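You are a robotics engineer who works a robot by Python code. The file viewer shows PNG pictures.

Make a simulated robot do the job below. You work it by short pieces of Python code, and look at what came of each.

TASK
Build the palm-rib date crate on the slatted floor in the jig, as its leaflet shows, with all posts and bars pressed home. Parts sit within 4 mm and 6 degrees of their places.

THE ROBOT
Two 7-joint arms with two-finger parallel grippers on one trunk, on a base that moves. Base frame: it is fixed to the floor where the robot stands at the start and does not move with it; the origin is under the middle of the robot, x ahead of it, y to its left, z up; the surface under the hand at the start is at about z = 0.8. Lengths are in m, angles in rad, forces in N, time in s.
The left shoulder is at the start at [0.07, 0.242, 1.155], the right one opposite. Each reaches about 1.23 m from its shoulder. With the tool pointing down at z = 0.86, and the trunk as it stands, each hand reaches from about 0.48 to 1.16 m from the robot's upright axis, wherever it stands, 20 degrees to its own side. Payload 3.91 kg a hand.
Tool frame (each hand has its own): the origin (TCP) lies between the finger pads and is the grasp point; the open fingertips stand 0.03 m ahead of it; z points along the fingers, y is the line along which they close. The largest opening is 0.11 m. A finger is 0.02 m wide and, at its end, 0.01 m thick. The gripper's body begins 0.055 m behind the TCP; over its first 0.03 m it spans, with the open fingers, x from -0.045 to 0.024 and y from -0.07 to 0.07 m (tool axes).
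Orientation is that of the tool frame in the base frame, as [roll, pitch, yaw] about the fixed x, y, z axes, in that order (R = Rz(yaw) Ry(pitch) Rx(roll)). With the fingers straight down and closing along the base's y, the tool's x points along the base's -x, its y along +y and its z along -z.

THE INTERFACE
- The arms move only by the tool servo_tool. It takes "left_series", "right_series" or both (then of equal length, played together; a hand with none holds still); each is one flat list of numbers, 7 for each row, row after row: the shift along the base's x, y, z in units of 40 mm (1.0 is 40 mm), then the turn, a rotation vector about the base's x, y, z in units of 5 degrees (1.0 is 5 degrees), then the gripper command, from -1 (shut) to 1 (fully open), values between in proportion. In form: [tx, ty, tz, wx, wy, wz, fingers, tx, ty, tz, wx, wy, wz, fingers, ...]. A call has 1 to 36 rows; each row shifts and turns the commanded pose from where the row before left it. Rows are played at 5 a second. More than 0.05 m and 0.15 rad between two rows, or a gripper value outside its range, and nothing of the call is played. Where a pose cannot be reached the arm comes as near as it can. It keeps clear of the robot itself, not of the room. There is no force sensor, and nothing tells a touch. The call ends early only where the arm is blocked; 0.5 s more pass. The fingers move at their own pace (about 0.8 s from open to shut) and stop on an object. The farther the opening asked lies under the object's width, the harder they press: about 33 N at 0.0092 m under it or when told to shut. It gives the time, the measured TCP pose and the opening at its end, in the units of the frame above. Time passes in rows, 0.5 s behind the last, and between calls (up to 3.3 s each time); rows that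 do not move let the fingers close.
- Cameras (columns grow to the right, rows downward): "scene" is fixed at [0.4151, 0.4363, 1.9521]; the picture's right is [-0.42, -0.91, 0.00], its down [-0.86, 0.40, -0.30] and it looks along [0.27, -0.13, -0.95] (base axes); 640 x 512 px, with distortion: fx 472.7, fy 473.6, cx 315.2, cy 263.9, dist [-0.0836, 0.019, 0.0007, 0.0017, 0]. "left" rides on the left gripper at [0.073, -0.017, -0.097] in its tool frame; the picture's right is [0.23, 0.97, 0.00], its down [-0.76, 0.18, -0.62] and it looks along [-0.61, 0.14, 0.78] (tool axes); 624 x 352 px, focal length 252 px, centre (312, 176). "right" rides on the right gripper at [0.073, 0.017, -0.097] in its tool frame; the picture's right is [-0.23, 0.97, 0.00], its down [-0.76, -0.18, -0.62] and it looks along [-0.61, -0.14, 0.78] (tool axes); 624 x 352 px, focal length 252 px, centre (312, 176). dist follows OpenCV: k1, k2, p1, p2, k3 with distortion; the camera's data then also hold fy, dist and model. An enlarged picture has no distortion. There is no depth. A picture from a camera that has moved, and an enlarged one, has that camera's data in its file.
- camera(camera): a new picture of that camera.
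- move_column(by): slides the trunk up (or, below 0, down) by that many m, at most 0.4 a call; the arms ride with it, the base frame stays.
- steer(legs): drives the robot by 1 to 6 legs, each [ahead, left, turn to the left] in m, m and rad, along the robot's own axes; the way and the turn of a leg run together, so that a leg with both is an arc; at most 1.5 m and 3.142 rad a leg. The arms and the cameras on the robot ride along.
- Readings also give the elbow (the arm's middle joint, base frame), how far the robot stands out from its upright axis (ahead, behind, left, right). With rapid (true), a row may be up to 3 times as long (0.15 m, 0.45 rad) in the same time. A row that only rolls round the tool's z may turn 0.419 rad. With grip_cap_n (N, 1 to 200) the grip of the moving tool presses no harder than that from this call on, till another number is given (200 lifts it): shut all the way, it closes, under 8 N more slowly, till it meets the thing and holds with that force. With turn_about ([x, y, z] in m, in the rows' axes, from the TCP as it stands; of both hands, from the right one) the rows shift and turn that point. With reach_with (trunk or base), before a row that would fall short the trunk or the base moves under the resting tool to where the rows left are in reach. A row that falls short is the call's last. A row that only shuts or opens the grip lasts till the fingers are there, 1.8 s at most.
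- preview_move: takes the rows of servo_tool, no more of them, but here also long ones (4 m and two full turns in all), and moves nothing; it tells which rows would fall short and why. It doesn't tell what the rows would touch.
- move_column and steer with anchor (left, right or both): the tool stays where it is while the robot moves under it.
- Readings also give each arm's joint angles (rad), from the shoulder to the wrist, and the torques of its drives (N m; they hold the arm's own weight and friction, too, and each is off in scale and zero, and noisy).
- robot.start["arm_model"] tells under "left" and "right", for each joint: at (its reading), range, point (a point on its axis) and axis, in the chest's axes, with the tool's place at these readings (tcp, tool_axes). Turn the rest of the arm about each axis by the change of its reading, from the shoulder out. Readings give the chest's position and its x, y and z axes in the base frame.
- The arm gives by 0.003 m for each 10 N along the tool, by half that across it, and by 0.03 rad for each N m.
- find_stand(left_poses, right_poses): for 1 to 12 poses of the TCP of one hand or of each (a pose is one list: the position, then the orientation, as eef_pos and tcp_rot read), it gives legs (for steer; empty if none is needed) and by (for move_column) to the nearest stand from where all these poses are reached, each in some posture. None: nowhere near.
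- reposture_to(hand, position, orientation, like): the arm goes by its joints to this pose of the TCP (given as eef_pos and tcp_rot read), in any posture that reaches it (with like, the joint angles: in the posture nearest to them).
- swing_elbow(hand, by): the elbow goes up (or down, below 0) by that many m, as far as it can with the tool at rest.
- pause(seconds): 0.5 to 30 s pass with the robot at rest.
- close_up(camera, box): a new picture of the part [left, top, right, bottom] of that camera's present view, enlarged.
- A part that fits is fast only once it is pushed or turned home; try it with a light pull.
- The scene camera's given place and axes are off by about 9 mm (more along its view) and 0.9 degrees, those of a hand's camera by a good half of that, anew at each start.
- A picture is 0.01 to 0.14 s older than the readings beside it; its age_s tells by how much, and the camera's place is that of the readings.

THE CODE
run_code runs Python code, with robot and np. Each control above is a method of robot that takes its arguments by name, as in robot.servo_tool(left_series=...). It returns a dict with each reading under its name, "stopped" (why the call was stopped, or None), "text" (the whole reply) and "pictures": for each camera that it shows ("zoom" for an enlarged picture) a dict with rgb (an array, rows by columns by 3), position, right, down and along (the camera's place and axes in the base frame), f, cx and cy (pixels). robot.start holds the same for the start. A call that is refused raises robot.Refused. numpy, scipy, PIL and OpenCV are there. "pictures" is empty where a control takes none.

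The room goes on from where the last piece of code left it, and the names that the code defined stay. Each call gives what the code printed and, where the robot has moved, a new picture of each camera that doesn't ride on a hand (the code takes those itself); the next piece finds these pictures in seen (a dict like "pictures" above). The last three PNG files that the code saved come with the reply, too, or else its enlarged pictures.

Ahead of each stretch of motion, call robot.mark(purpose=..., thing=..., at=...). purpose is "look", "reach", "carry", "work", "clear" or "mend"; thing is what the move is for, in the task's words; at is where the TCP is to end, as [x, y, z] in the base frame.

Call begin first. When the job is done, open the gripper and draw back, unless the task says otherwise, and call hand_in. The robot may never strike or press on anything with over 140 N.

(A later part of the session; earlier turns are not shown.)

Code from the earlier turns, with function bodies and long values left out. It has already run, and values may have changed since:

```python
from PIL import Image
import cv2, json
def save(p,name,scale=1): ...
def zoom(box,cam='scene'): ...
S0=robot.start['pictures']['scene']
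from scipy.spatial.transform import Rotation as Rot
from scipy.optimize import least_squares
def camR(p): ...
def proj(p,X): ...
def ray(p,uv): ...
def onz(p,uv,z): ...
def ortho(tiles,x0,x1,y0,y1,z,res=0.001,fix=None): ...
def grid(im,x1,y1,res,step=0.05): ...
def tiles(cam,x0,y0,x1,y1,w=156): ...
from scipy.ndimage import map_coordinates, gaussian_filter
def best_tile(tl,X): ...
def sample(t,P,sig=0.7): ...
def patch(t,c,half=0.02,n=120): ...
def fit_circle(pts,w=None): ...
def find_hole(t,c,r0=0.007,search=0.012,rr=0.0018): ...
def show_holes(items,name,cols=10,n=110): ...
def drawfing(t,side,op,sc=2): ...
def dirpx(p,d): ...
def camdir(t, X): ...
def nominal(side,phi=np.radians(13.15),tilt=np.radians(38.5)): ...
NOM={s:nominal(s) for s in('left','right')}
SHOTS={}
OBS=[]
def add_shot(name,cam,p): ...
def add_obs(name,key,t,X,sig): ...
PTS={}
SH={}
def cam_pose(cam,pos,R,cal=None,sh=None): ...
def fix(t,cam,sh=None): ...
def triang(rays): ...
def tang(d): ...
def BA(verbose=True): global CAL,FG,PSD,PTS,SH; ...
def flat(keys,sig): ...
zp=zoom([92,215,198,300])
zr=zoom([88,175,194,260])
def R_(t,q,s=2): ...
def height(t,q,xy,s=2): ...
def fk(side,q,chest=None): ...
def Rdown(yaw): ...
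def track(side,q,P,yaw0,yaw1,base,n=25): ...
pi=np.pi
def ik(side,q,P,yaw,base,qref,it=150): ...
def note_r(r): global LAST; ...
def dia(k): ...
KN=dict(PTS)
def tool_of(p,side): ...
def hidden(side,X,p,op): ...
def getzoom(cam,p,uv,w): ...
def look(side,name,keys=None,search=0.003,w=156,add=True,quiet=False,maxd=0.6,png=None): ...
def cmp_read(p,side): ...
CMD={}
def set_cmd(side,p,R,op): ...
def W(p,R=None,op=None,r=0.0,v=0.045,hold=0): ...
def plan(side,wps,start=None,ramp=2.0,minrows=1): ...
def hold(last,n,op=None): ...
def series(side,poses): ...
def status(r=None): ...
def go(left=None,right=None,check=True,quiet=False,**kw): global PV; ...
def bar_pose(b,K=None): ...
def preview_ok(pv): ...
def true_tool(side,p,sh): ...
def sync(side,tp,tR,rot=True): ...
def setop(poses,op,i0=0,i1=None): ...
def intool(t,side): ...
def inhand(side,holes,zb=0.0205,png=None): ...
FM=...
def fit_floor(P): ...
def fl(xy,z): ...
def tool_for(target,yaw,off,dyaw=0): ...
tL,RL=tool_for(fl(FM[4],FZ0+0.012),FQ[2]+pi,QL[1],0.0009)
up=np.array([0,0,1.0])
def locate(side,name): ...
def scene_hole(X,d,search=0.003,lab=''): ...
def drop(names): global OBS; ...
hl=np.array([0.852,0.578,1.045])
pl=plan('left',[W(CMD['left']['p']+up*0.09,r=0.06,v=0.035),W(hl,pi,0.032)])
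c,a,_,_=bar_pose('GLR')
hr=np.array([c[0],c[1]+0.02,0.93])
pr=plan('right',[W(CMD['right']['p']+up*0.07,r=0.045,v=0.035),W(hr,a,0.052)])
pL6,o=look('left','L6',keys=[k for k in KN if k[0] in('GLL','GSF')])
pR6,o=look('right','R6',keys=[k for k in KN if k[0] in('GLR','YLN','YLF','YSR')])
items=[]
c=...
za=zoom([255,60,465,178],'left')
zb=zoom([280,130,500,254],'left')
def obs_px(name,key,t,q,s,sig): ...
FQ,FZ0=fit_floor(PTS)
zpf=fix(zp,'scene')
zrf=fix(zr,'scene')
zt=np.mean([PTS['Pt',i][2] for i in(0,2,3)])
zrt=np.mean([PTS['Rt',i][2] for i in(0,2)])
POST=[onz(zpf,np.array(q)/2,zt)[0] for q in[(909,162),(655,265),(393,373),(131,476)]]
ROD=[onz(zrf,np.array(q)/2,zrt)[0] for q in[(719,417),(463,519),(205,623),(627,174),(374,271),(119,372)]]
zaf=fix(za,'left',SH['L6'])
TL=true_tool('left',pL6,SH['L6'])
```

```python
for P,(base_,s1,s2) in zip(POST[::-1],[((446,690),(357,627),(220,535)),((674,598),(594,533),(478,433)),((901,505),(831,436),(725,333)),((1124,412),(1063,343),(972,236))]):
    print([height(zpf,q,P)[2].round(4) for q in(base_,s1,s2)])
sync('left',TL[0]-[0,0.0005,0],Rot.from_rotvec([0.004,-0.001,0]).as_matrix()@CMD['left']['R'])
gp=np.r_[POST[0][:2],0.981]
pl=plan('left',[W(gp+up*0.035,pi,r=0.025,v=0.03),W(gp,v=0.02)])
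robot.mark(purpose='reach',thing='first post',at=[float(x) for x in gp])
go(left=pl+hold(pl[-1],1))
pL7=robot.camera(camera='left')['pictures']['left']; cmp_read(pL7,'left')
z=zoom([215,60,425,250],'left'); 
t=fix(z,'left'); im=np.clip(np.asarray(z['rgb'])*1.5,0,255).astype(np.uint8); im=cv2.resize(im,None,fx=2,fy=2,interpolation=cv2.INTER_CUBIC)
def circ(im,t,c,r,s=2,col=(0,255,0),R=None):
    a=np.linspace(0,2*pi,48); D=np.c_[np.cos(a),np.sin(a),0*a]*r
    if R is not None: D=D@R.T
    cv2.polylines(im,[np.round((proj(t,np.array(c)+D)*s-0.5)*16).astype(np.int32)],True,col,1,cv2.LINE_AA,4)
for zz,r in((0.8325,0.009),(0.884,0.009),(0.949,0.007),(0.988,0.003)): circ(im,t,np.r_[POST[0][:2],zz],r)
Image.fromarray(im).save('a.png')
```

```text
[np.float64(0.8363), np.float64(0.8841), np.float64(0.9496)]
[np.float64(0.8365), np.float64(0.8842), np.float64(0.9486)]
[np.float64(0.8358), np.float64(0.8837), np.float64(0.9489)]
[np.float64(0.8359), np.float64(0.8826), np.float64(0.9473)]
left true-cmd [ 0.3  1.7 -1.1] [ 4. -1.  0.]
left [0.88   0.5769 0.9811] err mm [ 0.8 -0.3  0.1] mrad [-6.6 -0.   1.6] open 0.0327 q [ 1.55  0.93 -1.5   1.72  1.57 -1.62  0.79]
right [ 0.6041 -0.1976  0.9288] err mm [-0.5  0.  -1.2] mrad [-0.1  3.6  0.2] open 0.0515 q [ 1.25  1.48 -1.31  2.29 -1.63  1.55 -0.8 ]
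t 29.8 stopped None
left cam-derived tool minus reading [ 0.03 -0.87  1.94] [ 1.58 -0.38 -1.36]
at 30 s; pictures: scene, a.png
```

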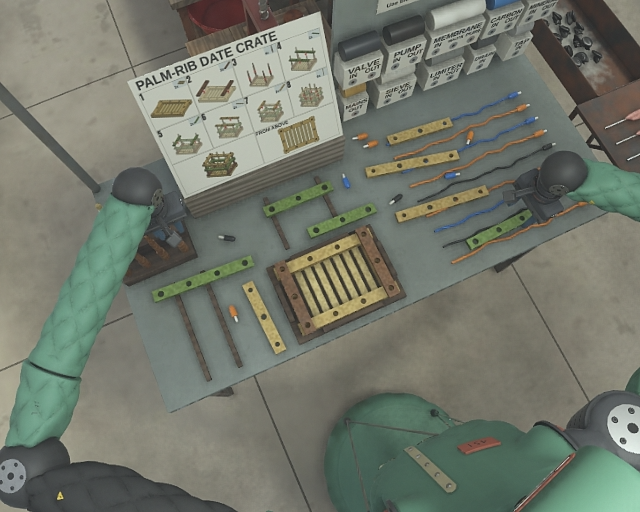

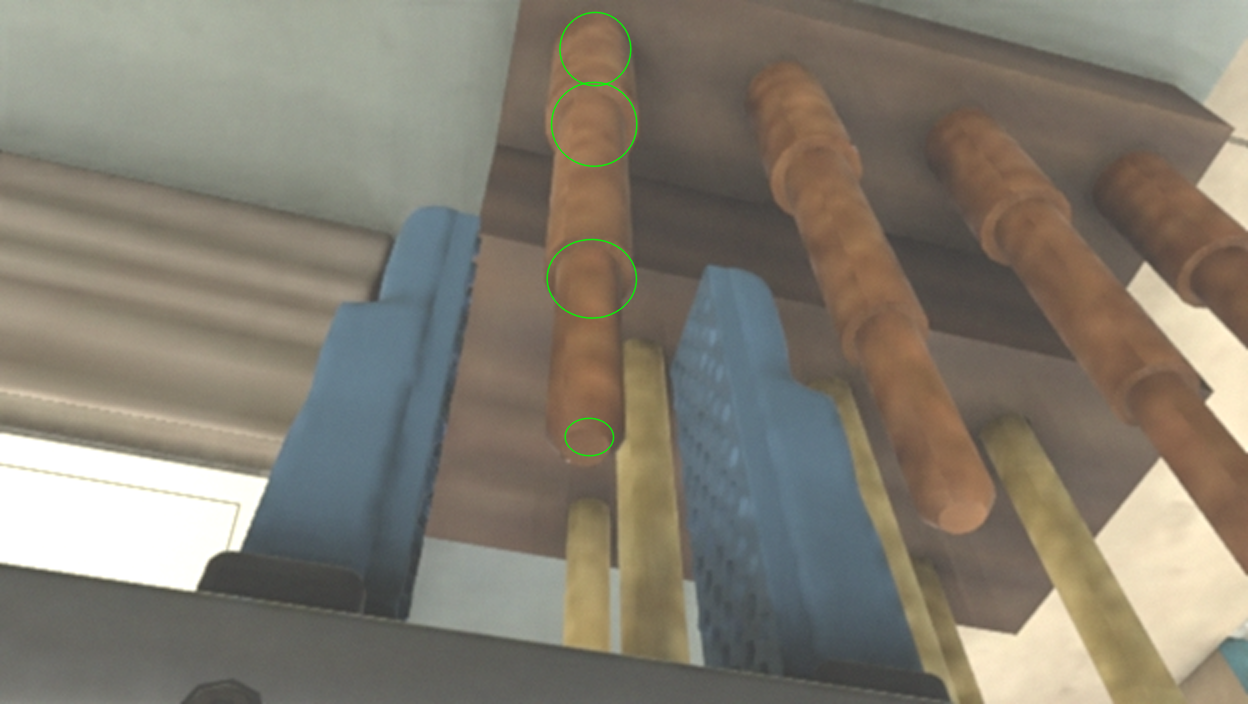

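```python
go(left=hold(CMD['left'],1,0.0),quiet=True); print(LAST['left_opening']); assert 0.005<LAST['left_opening']<0.013
CMD['left']['R']=Rot.from_rotvec([-0.003,0.0,0.002]).as_matrix()@CMD['left']['R']
hv=fl(FM[3],FZ0+0.012+0.010+0.178)
p0=CMD['left']['p']
pl=plan('left',[W(p0+up*0.04,v=0.022),W(p0+up*0.085,r=0.04,v=0.035),W(hv+up*0.03,pi+FQ[2],r=0.03),W(hv,v=0.02)])
robot.mark(purpose='carry',thing='first post',at=[float(x) for x in hv-up*0.04])
go(left=pl)
for i in(0,4,6): KN['BL_',{0:0,4:1,6:2}[i]]=fl(FM[i],FZ0+0.012)
for i in(3,5,9): KN['BR_',{3:0,5:1,9:2}[i]]=fl(FM[i],FZ0+0.012)
for k in list(KN):
    if k[0] in('BL','BR') or k in[('F',i) for i in(0,3,4,5,6,9)]: KN.pop(k)
pL8,o=look('left','L8',png='c.png'); save(pL8,'a.png',2)
z8=zoom([270,30,374,89],'left'); save({'rgb':np.clip(np.asarray(z8['rgb'])*1.6,0,255)},'b.png',2)
```

```text
0.0093
left [0.727  0.1532 1.0331] err mm [ 0.1 -2.  -0.1] mrad [ 1.6 -2.   7.2] open 0.0093 q [ 1.64  0.37 -1.5   1.89  1.65 -1.64  1.52]
right [ 0.604  -0.1979  0.9287] err mm [-0.6 -0.3 -1.3] mrad [-0.1  2.6  0.2] open 0.0515 q [ 1.3   1.48 -1.36  2.29 -1.63  1.54 -0.8 ]
t 34.1 stopped None
L8 F1(0.6,2.1) F2(0.5,1.8) YSL0(0.5,2.3) GLL1(0.7,2.5) GLL2(0.7,2.4) GLL3(0.7,2.5) GSN2(0.7,1.6) YLN1(0.5,1.3) YLF0(0.9,1.4) YLF1(0.9,1.3) YSR0(1.1,1.2) YSR1(1.0,1.1) YSL1(0.3,2.4) GSF0(1.3,2.9) YLN0(0.5,1.4) YLF2(0.8,1.1) YLF3(-0.4,-1.7) YSR2(0.1,-0.8) BL_0(0.9,2.9) BL_1(0.7,2.7)
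at 34 s; pictures: scene, c.png, a.png, b.png
```

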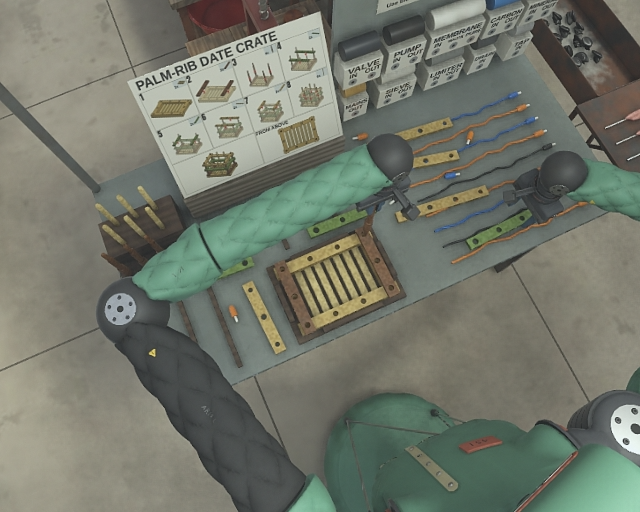

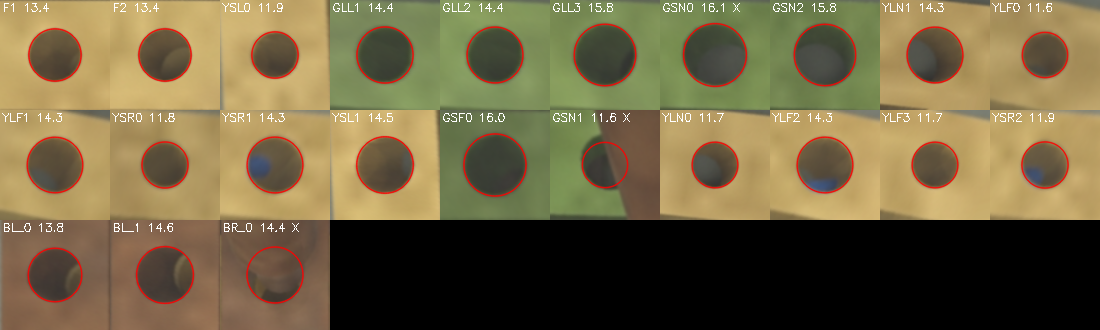

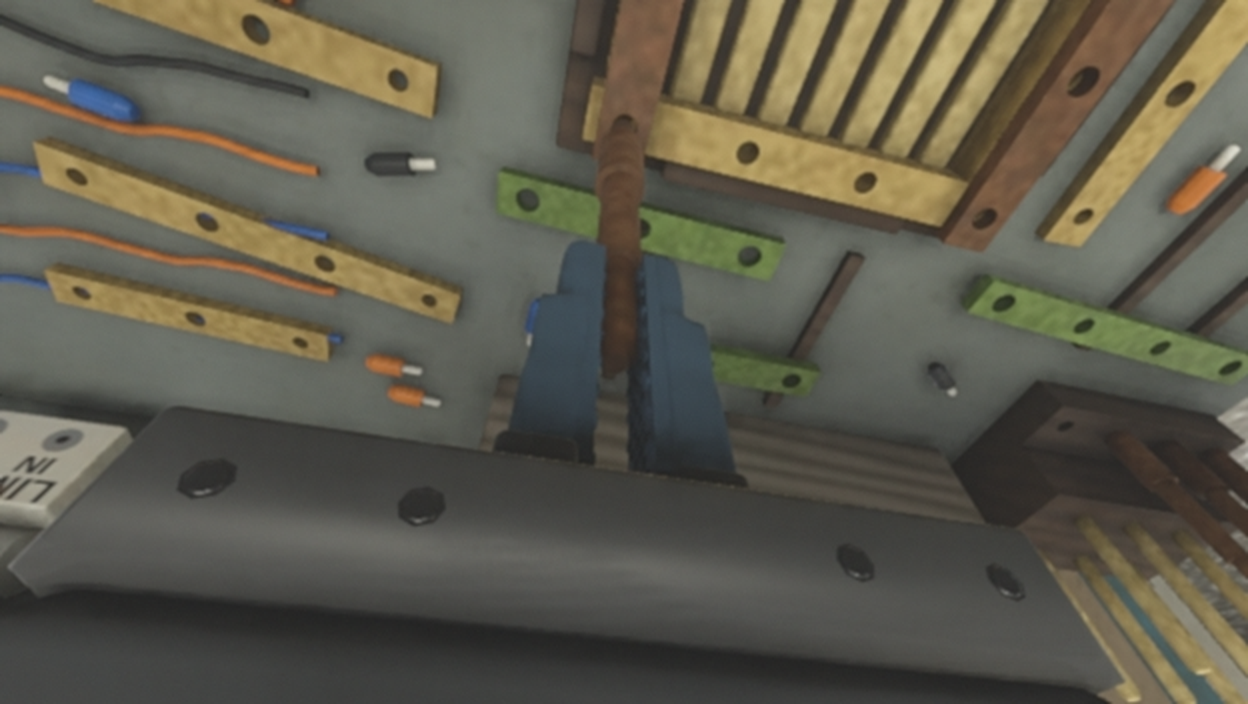

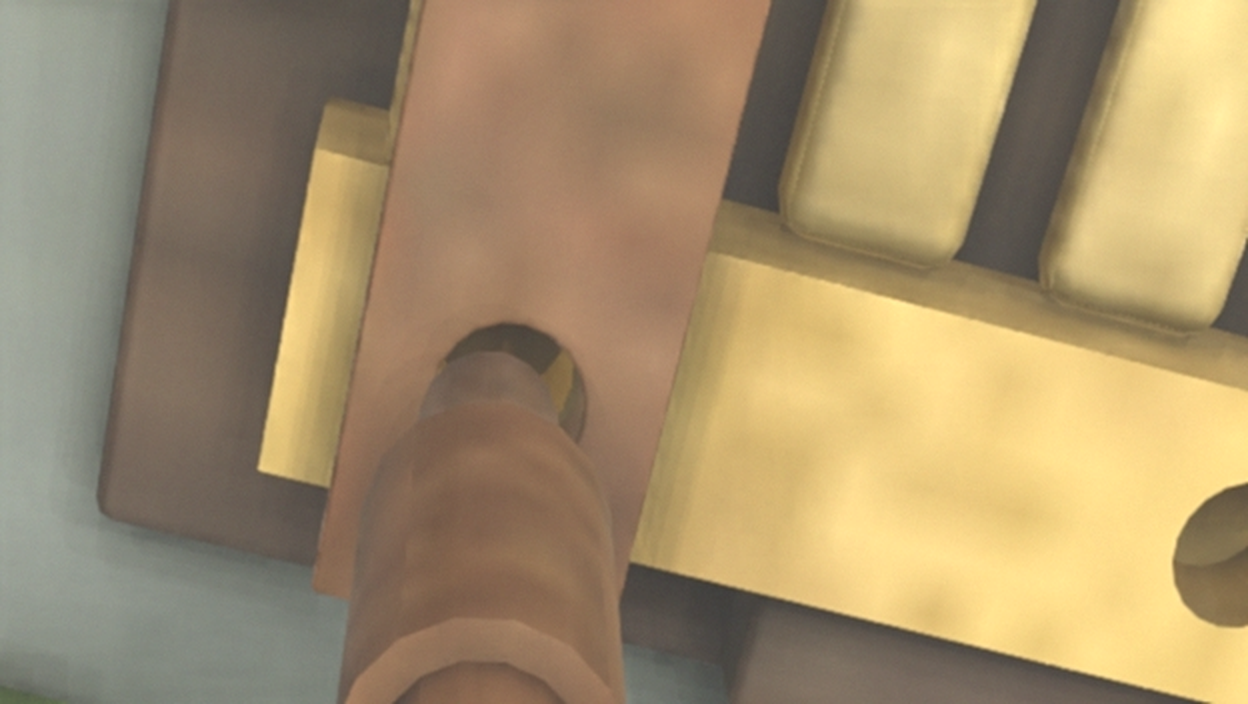

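```python
def scene_add(keys,search=0.003):
    for k in keys:
        t,c,r,e=scene_hole(KN[k],dia(k),search)
        ok=e<0.00016 and abs(2*r-dia(k))<0.0008
        print(k,((c-KN[k])*1000).round(1),round(r*2000,1),round(e*1000,2),ok)
        if ok: OBS.append(('S',k,camdir(t,c),0.00012))
scene_add([('BL_',0),('BL_',1),('BL_',2),('BR_',1),('BR_',2),('YSR',2),('YLN',0),('YLN',2)])
BA(); print((SH['L8']*1000).round(1))
FQ,FZ0=fit_floor(PTS); KN.update({k:v for k,v in PTS.items() if k[0] not in('Pt','Rt','K','BL','BR') and k not in[('F',i) for i in(0,3,4,5,6,9)]})
print([PTS[k].round(4) for k in PTS if k[0]=='BL_'])
zs8=getzoom('scene',S0,proj(fix(S0,'scene'),fl(FM[3],0.88))[0],107)
im=np.clip(np.asarray(zs8['rgb'])*1.7,0,255).astype(np.uint8)[130:390,160:480]; save({'rgb':im},'a.png',4)
TL=true_tool('left',pL8,SH['L8']); print(TL[0].round(4),((TL[0]-CMD['left']['p'])*1000).round(1),(Rot.from_matrix(TL[1]@CMD['left']['R'].T).as_rotvec()*1000).round(1))
```

```text
('BL_', 0) [0.3 0.7 0. ] 13.8 0.1 True
('BL_', 1) [0.4 0.6 0. ] 14.6 0.13 True
('BL_', 2) [0.4 0.2 0. ] 13.9 0.09 True
('BR_', 1) [-0.1  0.3  0. ] 14.6 0.1 True
('BR_', 2) [-0.1 -0.1  0. ] 13.9 0.09 True
('YSR', 2) [-1.3 -1.2  0. ] 12.0 0.1 True
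('YLN', 0) [-0.7  1.8  0. ] 8.4 0.69 False
('YLN', 2) [-0.1  0.   0. ] 14.4 0.08 True
cost 21.6 {'S': 0.27, 'R0': 0.09, 'L0': 0.13, 'R1': 0.1, 'L1': 0.07, 'L2': 0.12, 'R2': 0.12, 'L6': 0.29, 'R6': 0.12, 'L8': 0.09, 'fing': 0.34}
scene [ -2.1  -1.9   0.5 -20.3   3.6 -10.8] sd [1.5 1.5 1.3 1.4 1.2 0.9]
left [ 2.1 -0.6  1.9 -5.  -1.6  0.7] sd [0.2 0.6 1.1 1.5 1.1 1. ]
right [-2.2  3.7 -0.8  4.1  4.1  5.2] sd [0.3 0.6 1.1 1.3 1.3 1.1]
FG [0.0097 0.0301 0.0007]
[-0.1 -1.2 -0.6  0.1  0.3  0.2]
floor [ 0.6521  0.2657 -0.0032] res 7e-05 z 0.8338
[array([0.7279, 0.376 , 0.8457]), array([0.6529, 0.3762, 0.8456])]
[0.7264 0.1537 1.0336] [-0.5 -1.5  0.4] [1.  0.1 4.9]
at 34 s; pictures: a.png
```

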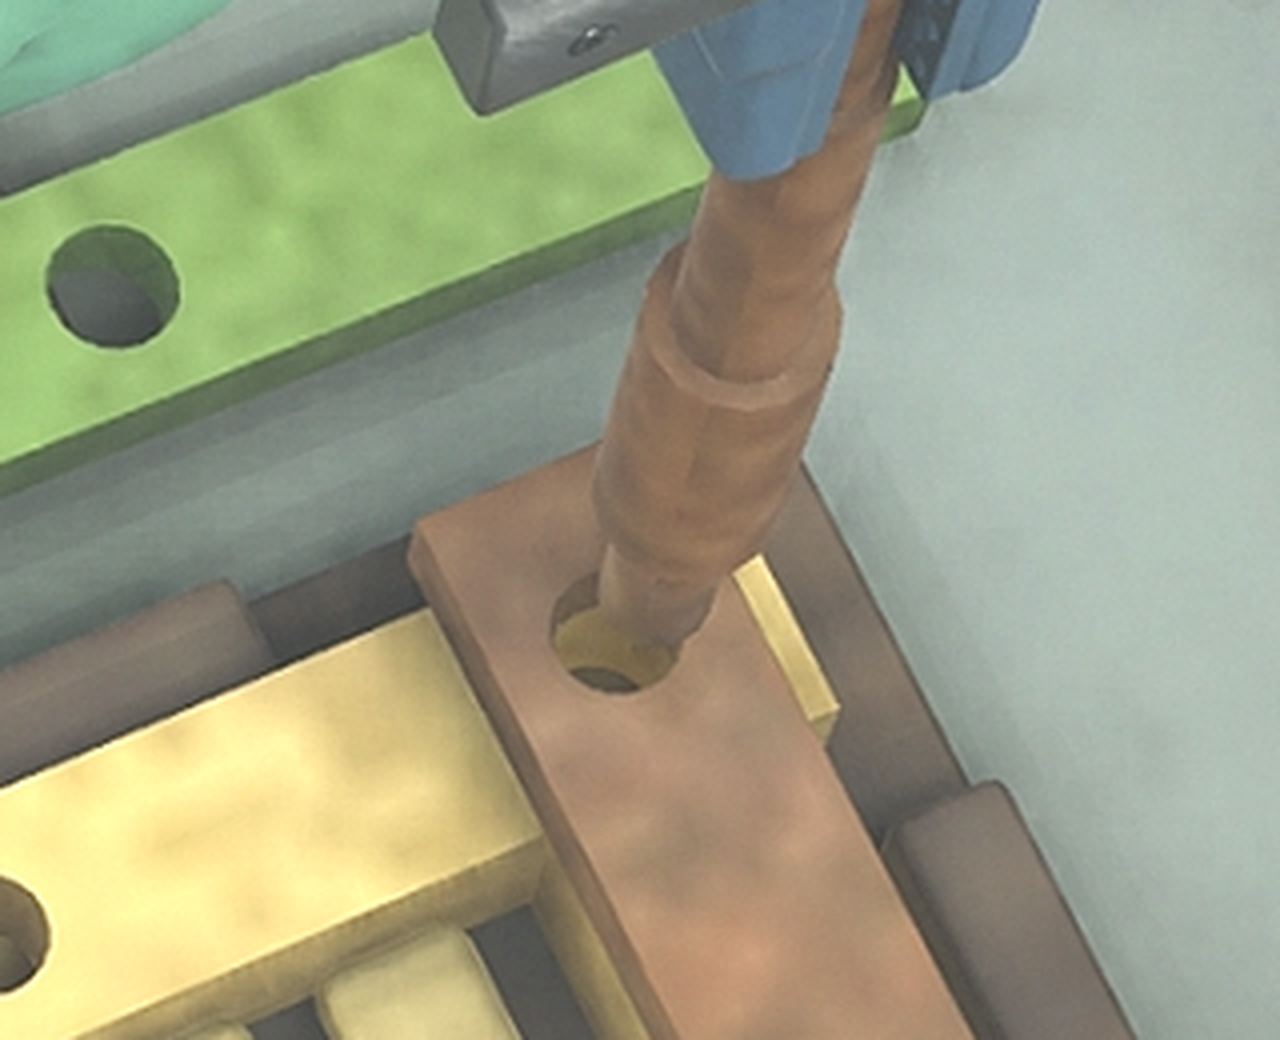

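```python
def sample_uv(t,uv,sig=0.9):
    if '_sm2' not in t: t['_sm2']=gaussian_filter(np.asarray(t['rgb']).astype(np.float32),(sig,sig,0))
    sh=uv.shape[:-1]; uv=uv.reshape(-1,2)
    return np.stack([map_coordinates(t['_sm2'][...,k],[uv[:,1]-0.5,uv[:,0]-0.5],order=1,mode='nearest') for k in range(3)],1).reshape(sh+(3,))
def frame(q):  # q: top xyz, lean x, lean y (shift per m going down)
    a=np.array([q[3],q[4],-1.0]); a/=np.linalg.norm(a); e1=np.array([1.,0,0])-a*a[0]; e1/=np.linalg.norm(e1); return np.array(q[:3]),a,e1,np.cross(a,e1)
def contour_spec(t,q,prof,smin,smax,occ=None):
    o,a,e1,e2=frame(q); c=t['position']; spec=[]
    S=np.array([p[0] for p in prof])+np.arange(len(prof))*1e-9; Rr=np.array([p[1] for p in prof])
    for i,(s,r) in enumerate(prof):
        for th in np.linspace(0,2*pi,40,endpoint=False): spec.append((0,i,th))
    for i in range(len(prof)-1):
        if prof[i+1][0]-prof[i][0]>0.008:
            for f_ in np.linspace(0.05,0.95,max(8,int((prof[i+1][0]-prof[i][0])/0.003))):
                for sg in(1,-1): spec.append((sg,i,f_))
    P,T=contour_pts(t,q,prof,spec); keep=[]
    for j,p in enumerate(P):
        s=(p-o)@a
        if not smin<=s<=smax: continue
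        d=c-p; d/=np.linalg.norm(d); Q=p+d*np.linspace(0.0008,0.2,250)[:,None]; ss=(Q-o)@a; rr=np.linalg.norm(Q-o-ss[:,None]*a,axis=1)
        if ((ss>0)&(ss<S[-1])&(rr<np.interp(ss,S,Rr)-(0.00005 if spec[j][0]==0 else 0.0002))).any(): continue
        if occ and occ(p): continue
        u,v=proj(t,p)[0]; h,w=t['rgb'].shape[:2]
        if 6<u<w-6 and 6<v<h-6: keep.append(spec[j])
    return keep
def contour_pts(t,q,prof,spec):
    o,a,e1,e2=frame(q); c=t['position']-o; cx,cy=c@e1,c@e2; D=np.hypot(cx,cy); ph=np.arctan2(cy,cx)
    sp=np.array(spec); ty=sp[:,0]; i=sp[:,1].astype(int); pr=np.array(prof); j=np.minimum(i+1,len(prof)-1); f_=np.where(ty==0,0,sp[:,2])
    s=pr[i,0]*(1-f_)+pr[j,0]*f_; r=pr[i,1]*(1-f_)+pr[j,1]*f_; th=np.where(ty==0,sp[:,2],ph+ty*np.arccos(np.clip(r/D,-1,1)))
    rad=np.cos(th)[:,None]*e1+np.sin(th)[:,None]*e2; P=o+s[:,None]*a+r[:,None]*rad
    T=np.where((ty==0)[:,None],np.cross(a,rad),a); return P,T
def edge_search(t,uv,n,rng):
    k=np.arange(-rng-1,rng+1.01,0.5); v=sample_uv(t,uv[:,None]+n[:,None]*k[None,:,None]); g=np.linalg.norm(v[:,2:]-v[:,:-2],axis=2); k=k[1:-1]
    j=(g[:,1:-1]*np.exp(-0.5*(k[1:-1]/(rng*1.2))**2)).argmax(1)+1; ii=np.arange(len(j)); A,B,C=g[ii,j-1],g[ii,j],g[ii,j+1]
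    off=np.clip(0.5*(A-C)/(A-2*B+C-1e-9),-1,1); return k[j]+off*0.5,B*((B>=A)&(B>=C))
def fit_rev(views,q0,qs,proff,d0=(),ds=(),rngs=(8,5,3,2.5),png=None,extra=None):
    x0=np.r_[q0,d0]; xs=np.r_[qs,ds]; x=x0.copy()
    for rng in rngs:
        data=[]
        for t,smin,smax,occ in views:
            spec=contour_spec(t,x[:5],proff(x[5:]),smin,smax,occ)
            if not spec: continue
            P,T=contour_pts(t,x[:5],proff(x[5:]),spec); uv=proj(t,P); d=proj(t,P+T*1e-4)-uv; d/=np.linalg.norm(d,axis=1)[:,None]; n=np.c_[-d[:,1],d[:,0]]
            off,g=edge_search(t,uv,n,rng); data.append((t,spec,uv+n*off[:,None],n,np.clip(g/4,0,1)))
        def f(x):
            o=[((proj(t,contour_pts(t,x[:5],proff(x[5:]),spec)[0])-m)*n).sum(1)*w/0.7 for t,spec,m,n,w in data]
            return np.concatenate(o)
        def ff(x):
            e=f(x); sc=1.0 if rng<4 else 2.0; e=np.sign(e)*sc*np.sqrt(np.log1p((e/sc)**2)); return np.r_[e,(x-x0)/xs*2,extra(x) if extra else []]
        r=least_squares(ff,x,x_scale=np.minimum(xs,0.005)); x=r.x
    sd=np.sqrt(np.diag(np.linalg.inv(r.jac.T@r.jac)))*2
    if png:
        ims=[]
        for t,spec,m,n,w in data:
            uv=proj(t,contour_pts(t,x[:5],proff(x[5:]),spec)[0]); lo=np.maximum(uv.min(0)-40,0).astype(int); hi=np.minimum(uv.max(0)+40,t['rgb'].shape[1::-1]).astype(int)
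            im=np.clip(np.asarray(t['rgb'])[lo[1]:hi[1],lo[0]:hi[0]]*1.6,0,255).astype(np.uint8); s=700/im.shape[0]; im=cv2.resize(im,(int(im.shape[1]*s),700),interpolation=cv2.INTER_CUBIC)
            for p in (uv-lo)*s-0.5: cv2.circle(im,(int(p[0]*16),int(p[1]*16)),20,(0,255,0),-1,cv2.LINE_AA,4)
            ims.append(im)
        Image.fromarray(np.hstack(ims)).save(png)
    e=f(x); return x,sd,float(np.median(np.abs(e)))
def post_prof(d):
    s2,s1,s0,L,r3,r2,r1,r0,ch=d
    return [(0,r3-0.002),(0.003,r3),(s2,r3),(s2,r2),(s1,r2),(s1,r1),(s0,r1),(s0,r0),(L-ch,r0),(L,r0-0.002)]
z8b=zoom([270,80,374,139],'left'); z8c=zoom([265,135,369,194],'left')
V8=[fix(z,'left',SH['L8']) for z in(z8,z8b,z8c)]; vs=fix(zs8,'scene')
PD0=np.array([0.039,0.104,0.152,0.182,0.005,0.007,0.009,0.006,0.003])
x,sd,e=fit_rev([(V8[0],0.04,1,None),(V8[1],0.038,0.11,None),(vs,0.075,1,None)],np.r_[TL[0]+[-0.0005,0,0.0065],0,0],[0.002,0.002,0.002,0.02,0.02],post_prof,PD0,[0.001,0.002,0.002,0.003,0.0003,0.0005,0.0005,0.0005,0.0005],png='a.png')
print((x*1000).round(2),(sd*1000).round(2),e)
o,a,_,_=frame(x); print('tip',(o+a*x[8]).round(4),'hole',fl(FM[3],FZ0+0.012).round(4))
```

```text
[ 725.71  153.74 1041.42   -3.71    1.69   38.2   104.58  152.2   184.52
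    5.1     7.06    9.73    5.97    2.93] [0.3  0.08 0.78 2.27 0.72 0.77 0.75 0.9  1.16 0.13 0.03 0.03 0.1  0.49] 0.19854953229361025
tip [0.725  0.154  0.8569] hole [0.7268 0.1554 0.8458]
at 34 s; pictures: a.png
```

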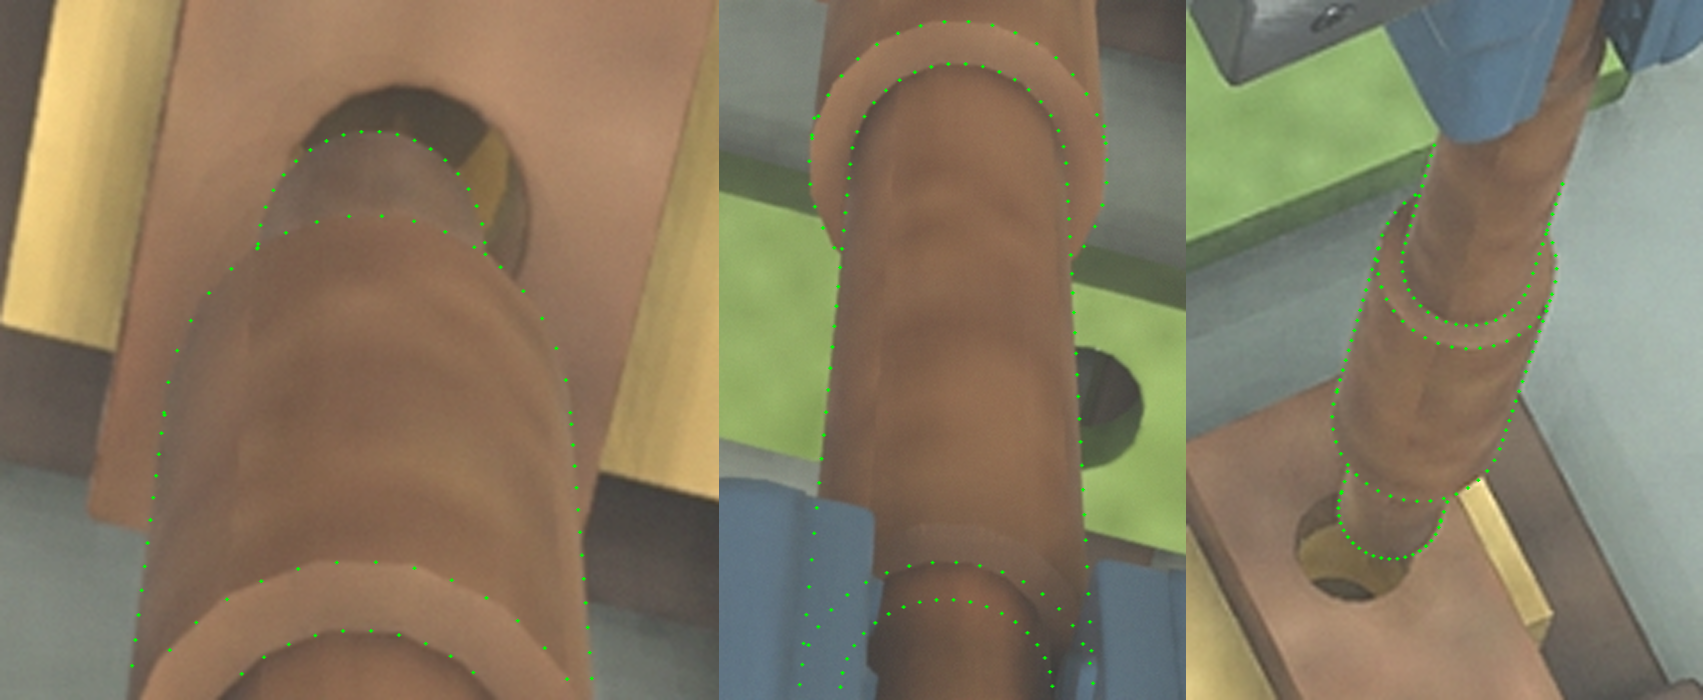

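```python
def fing_occ(side,T,op):
    tp,tR=T; c=cam_pose(side,*NOM[side])[0]
    def occ(X):
        x=(X-tp)@tR; P=c+np.linspace(0.3,0.995,150)[:,None]*(x-c)
        return ((P[:,2]<0.0315)&(np.abs(P[:,0])<0.0115)&(np.abs(P[:,1])>op/2-0.0008)&(np.abs(P[:,1])<op/2+0.016)).any() or ((P[:,2]<-0.053)&(P[:,0]<0.026)).any()
    return occ
oc=fing_occ('left',TL,0.0093); PD0=np.r_[0.042,x[6:]]
x,sd,e=fit_rev([(V8[0],0.04,1,oc),(V8[1],0.0,0.11,oc),(V8[2],0,0.04,oc),(vs,0.075,1,None)],x[:5],[0.002,0.002,0.002,0.02,0.02],post_prof,PD0,[0.001,0.002,0.002,0.003,0.0003,0.0005,0.0005,0.0005,0.0005],png='a.png')
print((x*1000).round(2),(sd*1000).round(2),e); PD=x[5:].copy()
o,a,_,_=frame(x); tip=o+a*PD[3]; hole=fl(FM[3],FZ0+0.012)+[0,0.0002,0]; print('tip',tip.round(4),'hole',hole.round(4),'in tool: top',((o-TL[0])@TL[1]).round(4),'tip',((tip-TL[0])@TL[1]).round(4))
d=hole-tip; seat_drop=(o+a*PD[2])[2]-hole[2]; print(d,seat_drop)
CMD['left']['p'][2]=TL[0][2]
p0=CMD['left']['p'].copy(); p1=p0+[d[0],d[1],0]; ZSEAT=p0[2]-seat_drop; print(ZSEAT)
pl=plan('left',[W(p1+up*(d[2]+0.005),r=0.003,v=0.005),W(p1+up*(d[2]-0.007),v=0.005)],ramp=1)
robot.mark(purpose='carry',thing='first post',at=[float(p1[0]),float(p1[1]),float(ZSEAT)])
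go(left=pl)
z=zoom([270,30,374,89],'left'); save({'rgb':np.clip(np.asarray(z['rgb'])*1.6,0,255)},'b.png',2); print(LAST['left_joint torques'])
```

```text
[ 725.64  153.67 1041.53   -3.17    2.24   42.12  104.64  152.4   184.8
    5.      7.05    9.73    5.96    2.92] [0.28 0.08 0.35 2.13 0.67 0.24 0.27 0.66 1.03 0.07 0.03 0.03 0.11 0.49] 0.2205915702453723
tip [0.7251 0.1541 0.8567] hole [0.7268 0.1556 0.8458] in tool: top [ 0.0007 -0.     -0.0079] tip [0.0013 0.0002 0.1769]
[ 0.00173226  0.00154934 -0.01094308] 0.043338151899832034
0.9902705463115865
left [0.7282 0.1575 1.0144] err mm [-0.5  0.8 -1.3] mrad [-0.6 -0.   7.2] open 0.0093 q [ 1.62  0.37 -1.51  1.89  1.63 -1.63  1.52]
right [ 0.6042 -0.1977  0.9287] err mm [-0.4 -0.1 -1.3] mrad [-0.1  2.6  0.2] open 0.0515 q [ 1.3   1.48 -1.36  2.29 -1.63  1.54 -0.8 ]
t 35.3 stopped None
[46.55, 2.84, 21.76, -0.36, 0.31, 0.19, 0.15]
at 35 s; pictures: scene, b.png
```

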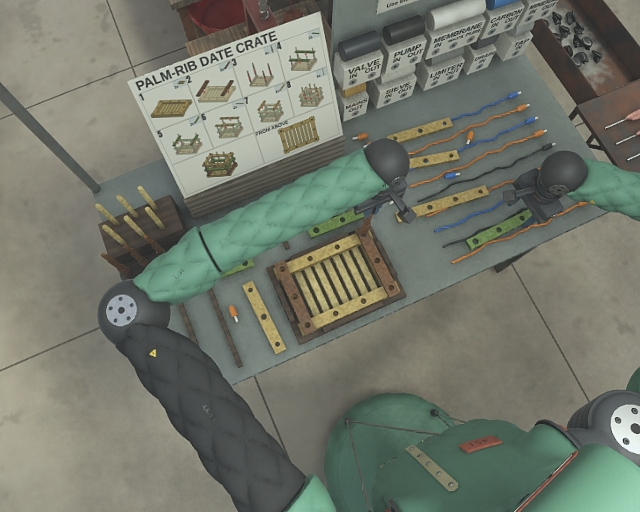

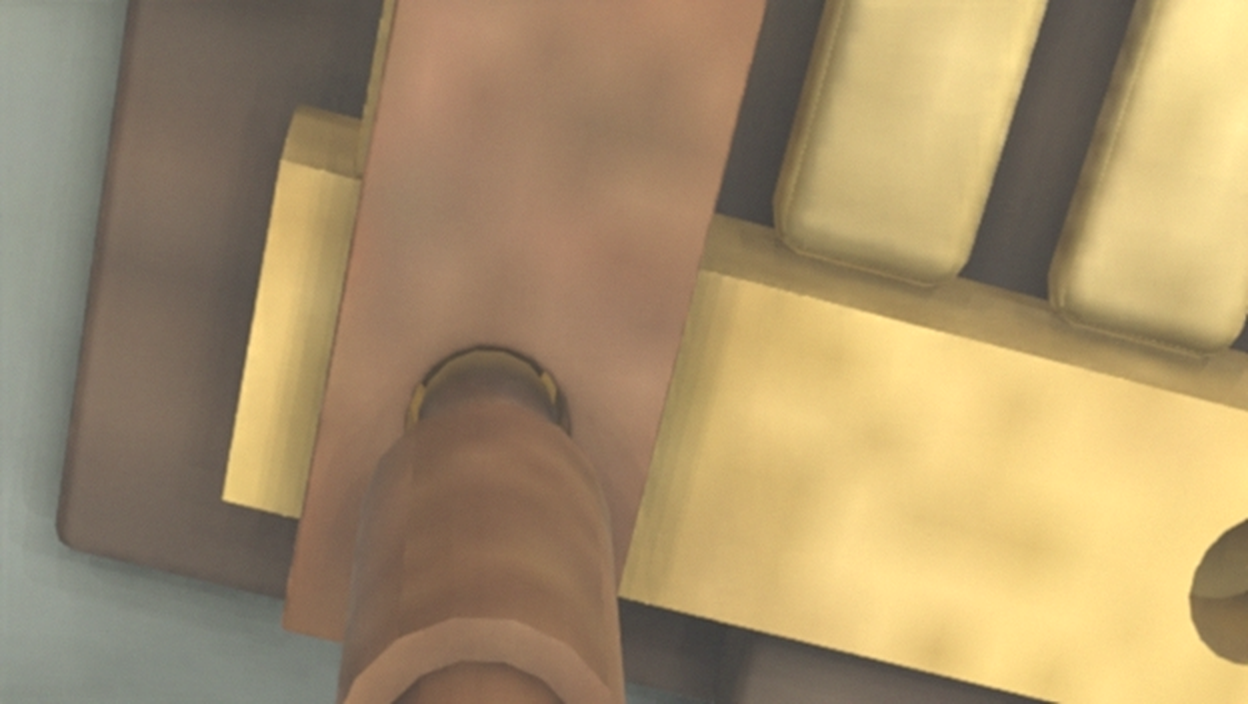

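```python
def force_est(side,ref):
    q=LAST[side+'_joint angles']; J=fk(side,q)[2]; dt=np.array(LAST[side+'_joint torques'])-np.array(ref)
    return np.linalg.lstsq(J[:3].T,dt,rcond=None)[0].round(1)
ref=LAST['left_joint torques']
p1=CMD['left']['p'].copy()
pl=plan('left',[W([p1[0],p1[1],ZSEAT+0.006],v=0.008),W([p1[0],p1[1],ZSEAT-0.005],v=0.004)],ramp=1)
robot.mark(purpose='work',thing='first post: press home',at=[float(p1[0]),float(p1[1]),float(ZSEAT)])
go(left=pl+hold(pl[-1],1)); print('F',force_est('left',ref),'z-seat',LAST['left_eef_pos'][2]-ZSEAT)
def post_hand(name,top0,png=None,lean=(0,0),scene=False,keys=None):
    p,o=look('left',name,keys=keys,quiet=True); T=locate('left',name); oc=fing_occ('left',T,LAST['left_opening'])
    Vw=[fix(zoom(b,'left'),'left',SH[name]) for b in([270,30,374,89],[270,80,374,139],[265,135,369,194])]
    top=T[0]+T[1]@np.array(top0); ax=T[1][:,2]
    views=[(Vw[0],0.04,1,oc),(Vw[1],0.0,0.11,oc),(Vw[2],0,0.04,oc)]
    if scene: views.append((fix(getzoom('scene',S0,proj(fix(S0,'scene'),top-up*0.13)[0],107),'scene'),0.075,1,None))
    return T,views,np.r_[top,ax[0]+lean[0],ax[1]+lean[1]]
prof_post=post_prof(PD)
T,views,q0=post_hand('L9',[0.0007,0,-0.0079],scene=True)
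views=[(v[0],v[1],0.153 if v[2]==1 else v[2],v[3]) for v in views]
x,sd,e=fit_rev(views,q0,[0.002,0.002,0.003,0.02,0.02],lambda d:prof_post,png='a.png',rngs=(12,8,5,3,2.5))
o,a,_,_=frame(x); print((x*1000).round(2),(sd*1000).round(2),e,'shoulder gap mm',((o+a*PD[2])[2]-FZ0-0.012)*1000,'top in tool',((o-T[0])@T[1]).round(4),T[0].round(4))
```

```text
left [0.7298 0.156  0.9913] err mm [ 1.1 -0.7  6. ] mrad [-0.6 -2.   7.2] open 0.0093 q [ 1.59  0.37 -1.52  1.89  1.6  -1.61  1.52]
right [ 0.6037 -0.1977  0.9288] err mm [-0.9 -0.1 -1.2] mrad [-0.1  2.6  0.2] open 0.0515 q [ 1.3   1.48 -1.36  2.29 -1.63  1.54 -0.8 ]
t 37.0 stopped None
F [  1.2  -0.2 -16.4] z-seat 0.0010294536884134509
L9 n 18 sh [-0.5  0.5 -0.2  1.4 -0.1  0.5] rms 1.94
[ 7.2776e+02  1.5565e+02  9.9930e+02 -4.0400e+00 -5.2000e-01] [0.18 0.07 0.24 1.06 0.64] 0.3086182023622479 shoulder gap mm 1.0998690979512442 top in tool [ 0.0004  0.0001 -0.0074] [0.7282 0.1556 0.9918]
at 37 s; pictures: scene
```

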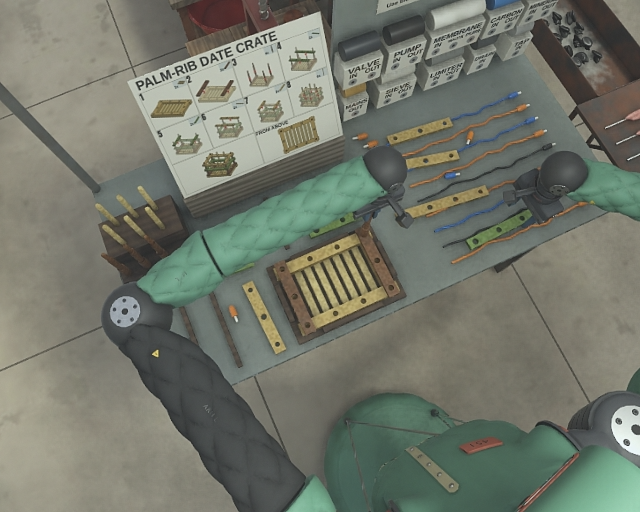

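```python
drop(['L9'])
scene_add([('YLF',2),('YLF',3),('YLN',0)])
for k in [('YLF',3),('GSN',0),('GSN',1),('GSN',2)]: KN.pop(k,None)
KN['YSR',2]=2*KN['YSR',1]-KN['YSR',0]
def sz(X,w=107,crop=90,gain=1.7,s=4):
    t=getzoom('scene',S0,proj(fix(S0,'scene'),X)[0],w); u,v=proj(fix(t,'scene'),X)[0].astype(int)
    im=np.clip(np.asarray(t['rgb'])*gain,0,255).astype(np.uint8)[max(0,v-crop):v+crop,max(0,u-crop):u+crop]
    return cv2.resize(im,None,fx=s,fy=s,interpolation=cv2.INTER_CUBIC)
A=sz(fl(FM[3],0.86),crop=70)
pl=plan('left',[W([p1[0],p1[1],ZSEAT-0.011],v=0.004)],ramp=1)
go(left=pl+hold(pl[-1],1)); print('F',force_est('left',ref),'z-seat',LAST['left_eef_pos'][2]-ZSEAT)
B=sz(fl(FM[3],0.86),crop=70); Image.fromarray(np.hstack([A,B])).save('b.png')
T,views,q0=post_hand('L9',[0.0007,0,-0.0079],scene=True)
views=[(v[0],v[1],0.153 if v[2]==1 else v[2],v[3]) for v in views]
x,sd,e=fit_rev(views,q0,[0.002,0.002,0.003,0.02,0.02],lambda d:prof_post,png='a.png',rngs=(12,8,5,3,2.5))
im=Image.open('a.png'); im.resize((1500,int(im.height*1500/im.width))).save('a.png')
o,a,_,_=frame(x); print((x*1000).round(2),(sd*1000).round(2),e,'shoulder gap mm',((o+a*PD[2])[2]-FZ0-0.012)*1000,'top in tool',((o-T[0])@T[1]).round(4),T[0].round(4))
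```

```text
('YLF', 2) [-0.1  0.2  0. ] 14.4 0.08 True
('YLF', 3) [-1.4 -2.   0. ] 11.8 0.07 True
('YLN', 0) [ 0.4 -0.1  0. ] 11.8 1.53 False
left [0.7293 0.1564 0.9916] err mm [ 0.6 -0.3 12.3] mrad [-1.6 -2.   5.1] open 0.0091 q [ 1.58  0.37 -1.53  1.89  1.59 -1.61  1.52]
right [ 0.6037 -0.1976  0.9287] err mm [-0.9  0.  -1.3] mrad [-0.1  2.6  0.2] open 0.0515 q [ 1.3   1.48 -1.36  2.28 -1.63  1.54 -0.8 ]
t 37.9 stopped None
F [  1.9   0.7 -28.5] z-seat 0.0013294536884135288
L9 n 17 sh [-0.3 -1.7 -0.7 -0.8  0.2 -0.2] rms 0.36
[ 7.2783e+02  1.5555e+02  9.9931e+02 -4.6400e+00  4.0000e-01] [0.17 0.07 0.24 1.05 0.64] 0.3148974029461567 shoulder gap mm 1.119505463564107 top in tool [ 0.0004 -0.     -0.0084] [0.7283 0.1556 0.9909]
at 38 s; pictures: scene, b.png, a.png
```

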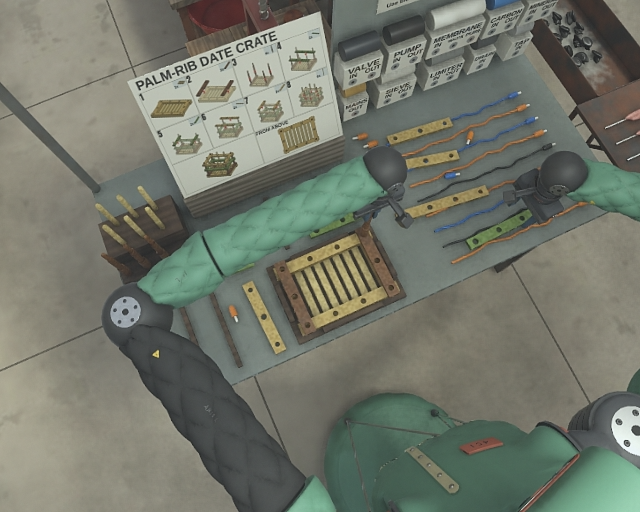

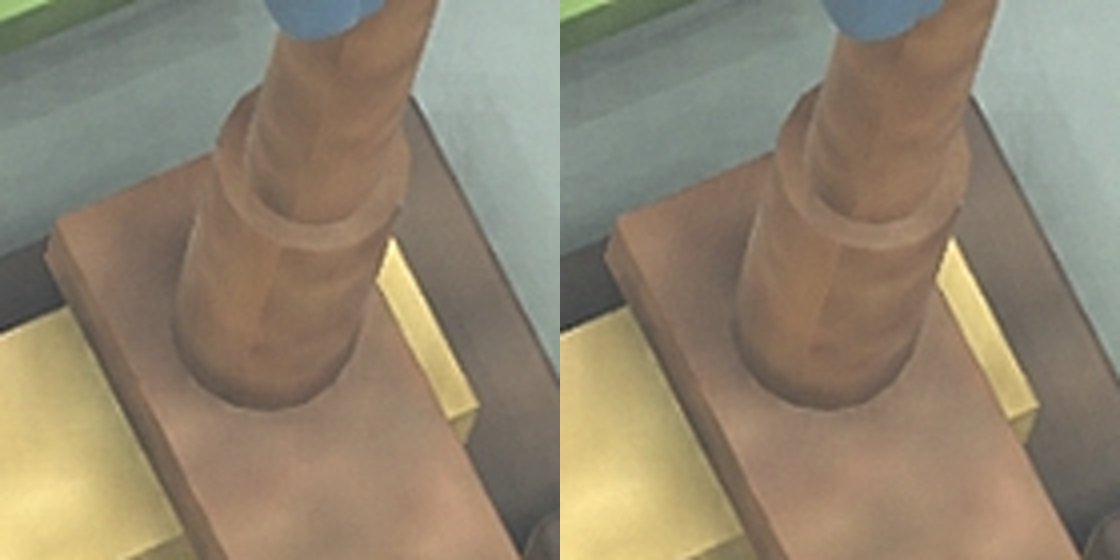

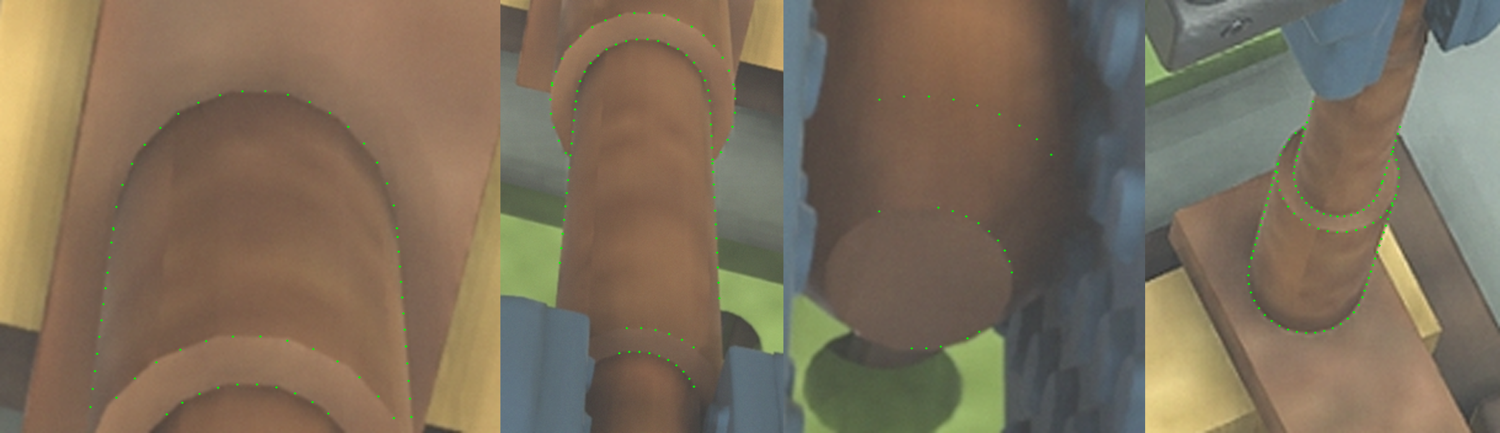

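```python
ZN=0.9912
def sraw(X,w=107): return getzoom('scene',S0,proj(fix(S0,'scene'),X)[0],w)
def shift(t0,t1,X,half=22):
    u,v=proj(fix(t0,'scene'),X)[0].astype(int); g=lambda t:cv2.GaussianBlur(np.asarray(t['rgb']).astype(np.float32).mean(2),(0,0),1.0)
    a=g(t0)[v-half:v+half,u-half:u+half].copy(); b=g(t1); M=np.array([[1,0,u-half],[0,1,v-half]],np.float32)
    _,M=cv2.findTransformECC(a,b,M,cv2.MOTION_TRANSLATION,(3,100,1e-6),None,1); d=M[:,2]-[u-half,v-half]
    tf=fix(t0,'scene'); dz=proj(tf,np.array(X)+up*0.001)[0]-proj(tf,X)[0]; return round(float(d@dz/(dz@dz)),2),d.round(2)
Xc=fl(FM[3],0.86); s_before=sraw(Xc)
pl=plan('left',[W([p1[0],p1[1],ZN+0.003],v=0.006)],ramp=1)
robot.mark(purpose='work',thing='first post: light pull to check',at=[float(p1[0]),float(p1[1]),ZN])
go(left=pl+hold(pl[-1],1)); print('F',force_est('left',ref),'z-neutral',LAST['left_eef_pos'][2]-ZN)
s_after=sraw(Xc)
print('post ring rise mm',shift(s_before,s_after,o+a*PD[1],30),'floor hole',shift(s_before,s_after,KN['F',2]),'bar hole',shift(s_before,s_after,KN['BR_',1]))
```

```text
left [0.7297 0.1573 0.9932] err mm [ 1.   0.6 -1. ] mrad [-6.6 -2.   5.1] open 0.0085 q [ 1.59  0.38 -1.53  1.9   1.59 -1.6   1.52]
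right [ 0.6042 -0.1975  0.9293] err mm [-0.4  0.1 -0.7] mrad [-0.1  2.6  0.2] open 0.0515 q [ 1.25  1.48 -1.31  2.29 -1.64  1.54 -0.8 ]
t 39.1 stopped None
F [-0.7 -1.3  3.3] z-neutral 0.0020000000000000018
post ring rise mm (2.7, array([-0.11, -2.64])) floor hole (3.05, array([ 0.27, -2.29])) bar hole (3.52, array([ 0.71, -2.64]))
at 39 s; pictures: scene, 289_zoom.png, 292_zoom.png
```

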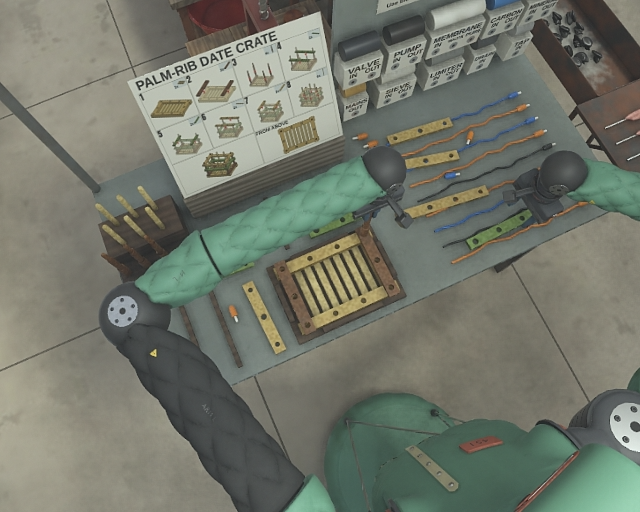

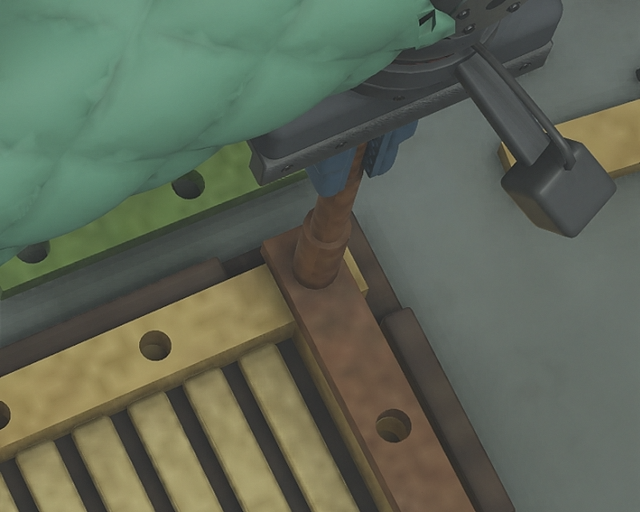

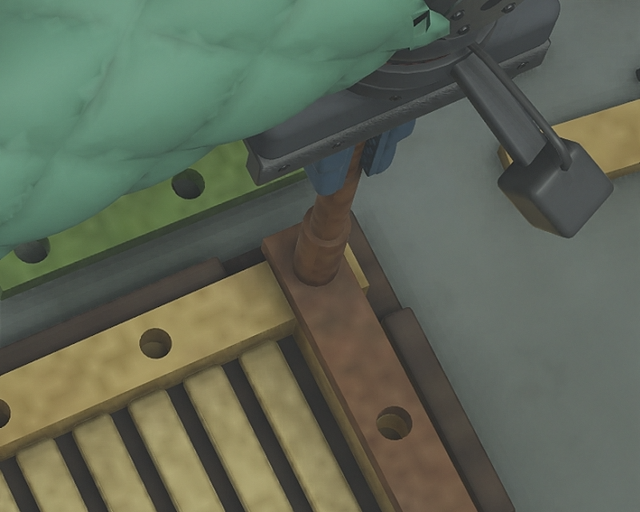

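```python
def set_down_release(side,z,op):
    c=CMD[side]; pl=plan(side,[W([c['p'][0],c['p'][1],z],v=0.005)],ramp=1)
    return pl+hold(pl[-1],1)+hold(pl[-1],1,op)
robot.mark(purpose='clear',thing='first post',at=[float(p1[0]),float(p1[1]),1.05])
go(left=set_down_release('left',ZN-0.001,0.032),quiet=True); print(LAST['left_opening'])
CMD['left']['p']=CMD['left']['p']+[0,-0.0008,0]
def fetch_upright(P,zg,name,cruise=1.05,op=0.032):
    gp=np.r_[P[:2],zg]; p0=CMD['left']['p']
    pl=plan('left',[W([p0[0],p0[1],cruise+0.03],r=0.035,v=0.035),W([gp[0],gp[1],cruise+0.01],pi,op,r=0.04),W(gp,v=0.025)])
    robot.mark(purpose='reach',thing=name,at=[float(x) for x in gp])
    go(left=pl+hold(pl[-1],1))
fetch_upright(POST[1],0.9805,'second post')
def floor_scene(keys=(1,2,7,8)):
    P={}
    for i in keys:
        t,c,r,e=scene_hole(fl(FM[i],FZ0),0.0135,0.004)
        if e<0.00016 and abs(2*r-0.0135)<0.0006: P['F',i]=c; print(i,((c-fl(FM[i],FZ0))*1000).round(2))
    return P
P=floor_scene()
for k in [('BL_',0),('BL_',1),('BL_',2),('BR_',1),('BR_',2)]:
    i={('BL_',0):0,('BL_',1):4,('BL_',2):6,('BR_',1):5,('BR_',2):9}[k]; X=fl(FM[i],FZ0+0.012); t,c,r,e=scene_hole(X,dia(k),0.004); print(k,((c-X)*1000).round(2),round(e*1000,2))
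z=zoom([215,60,425,250],'left'); save({'rgb':np.clip(np.asarray(z['rgb'])*1.5,0,255)},'a.png',2)
```

```text
0.0321
left [0.8789 0.6285 0.9809] err mm [-0.4  1.6  0.4] mrad [ 2.6 -3.   2.6] open 0.0321 q [ 1.55  0.99 -1.5   1.7   1.56 -1.62  0.71]
right [ 0.6042 -0.1974  0.9289] err mm [-0.4  0.2 -1.1] mrad [-0.1  2.6  0.2] open 0.0515 q [ 1.31  1.48 -1.36  2.28 -1.63  1.54 -0.8 ]
t 44.4 stopped None
1 [-0.14  0.83  0.  ]
2 [0.18 0.83 0.  ]
7 [-0.13  0.45  0.  ]
8 [0.06 0.31 0.  ]
('BL_', 0) [0.01 1.41 0.  ] 0.1
('BL_', 1) [0.08 1.1  0.  ] 0.1
('BL_', 2) [0.19 0.49 0.  ] 0.08
('BR_', 1) [0.21 0.99 0.  ] 0.13
('BR_', 2) [0.31 0.43 0.  ] 0.06
at 44 s; pictures: scene, a.png
```

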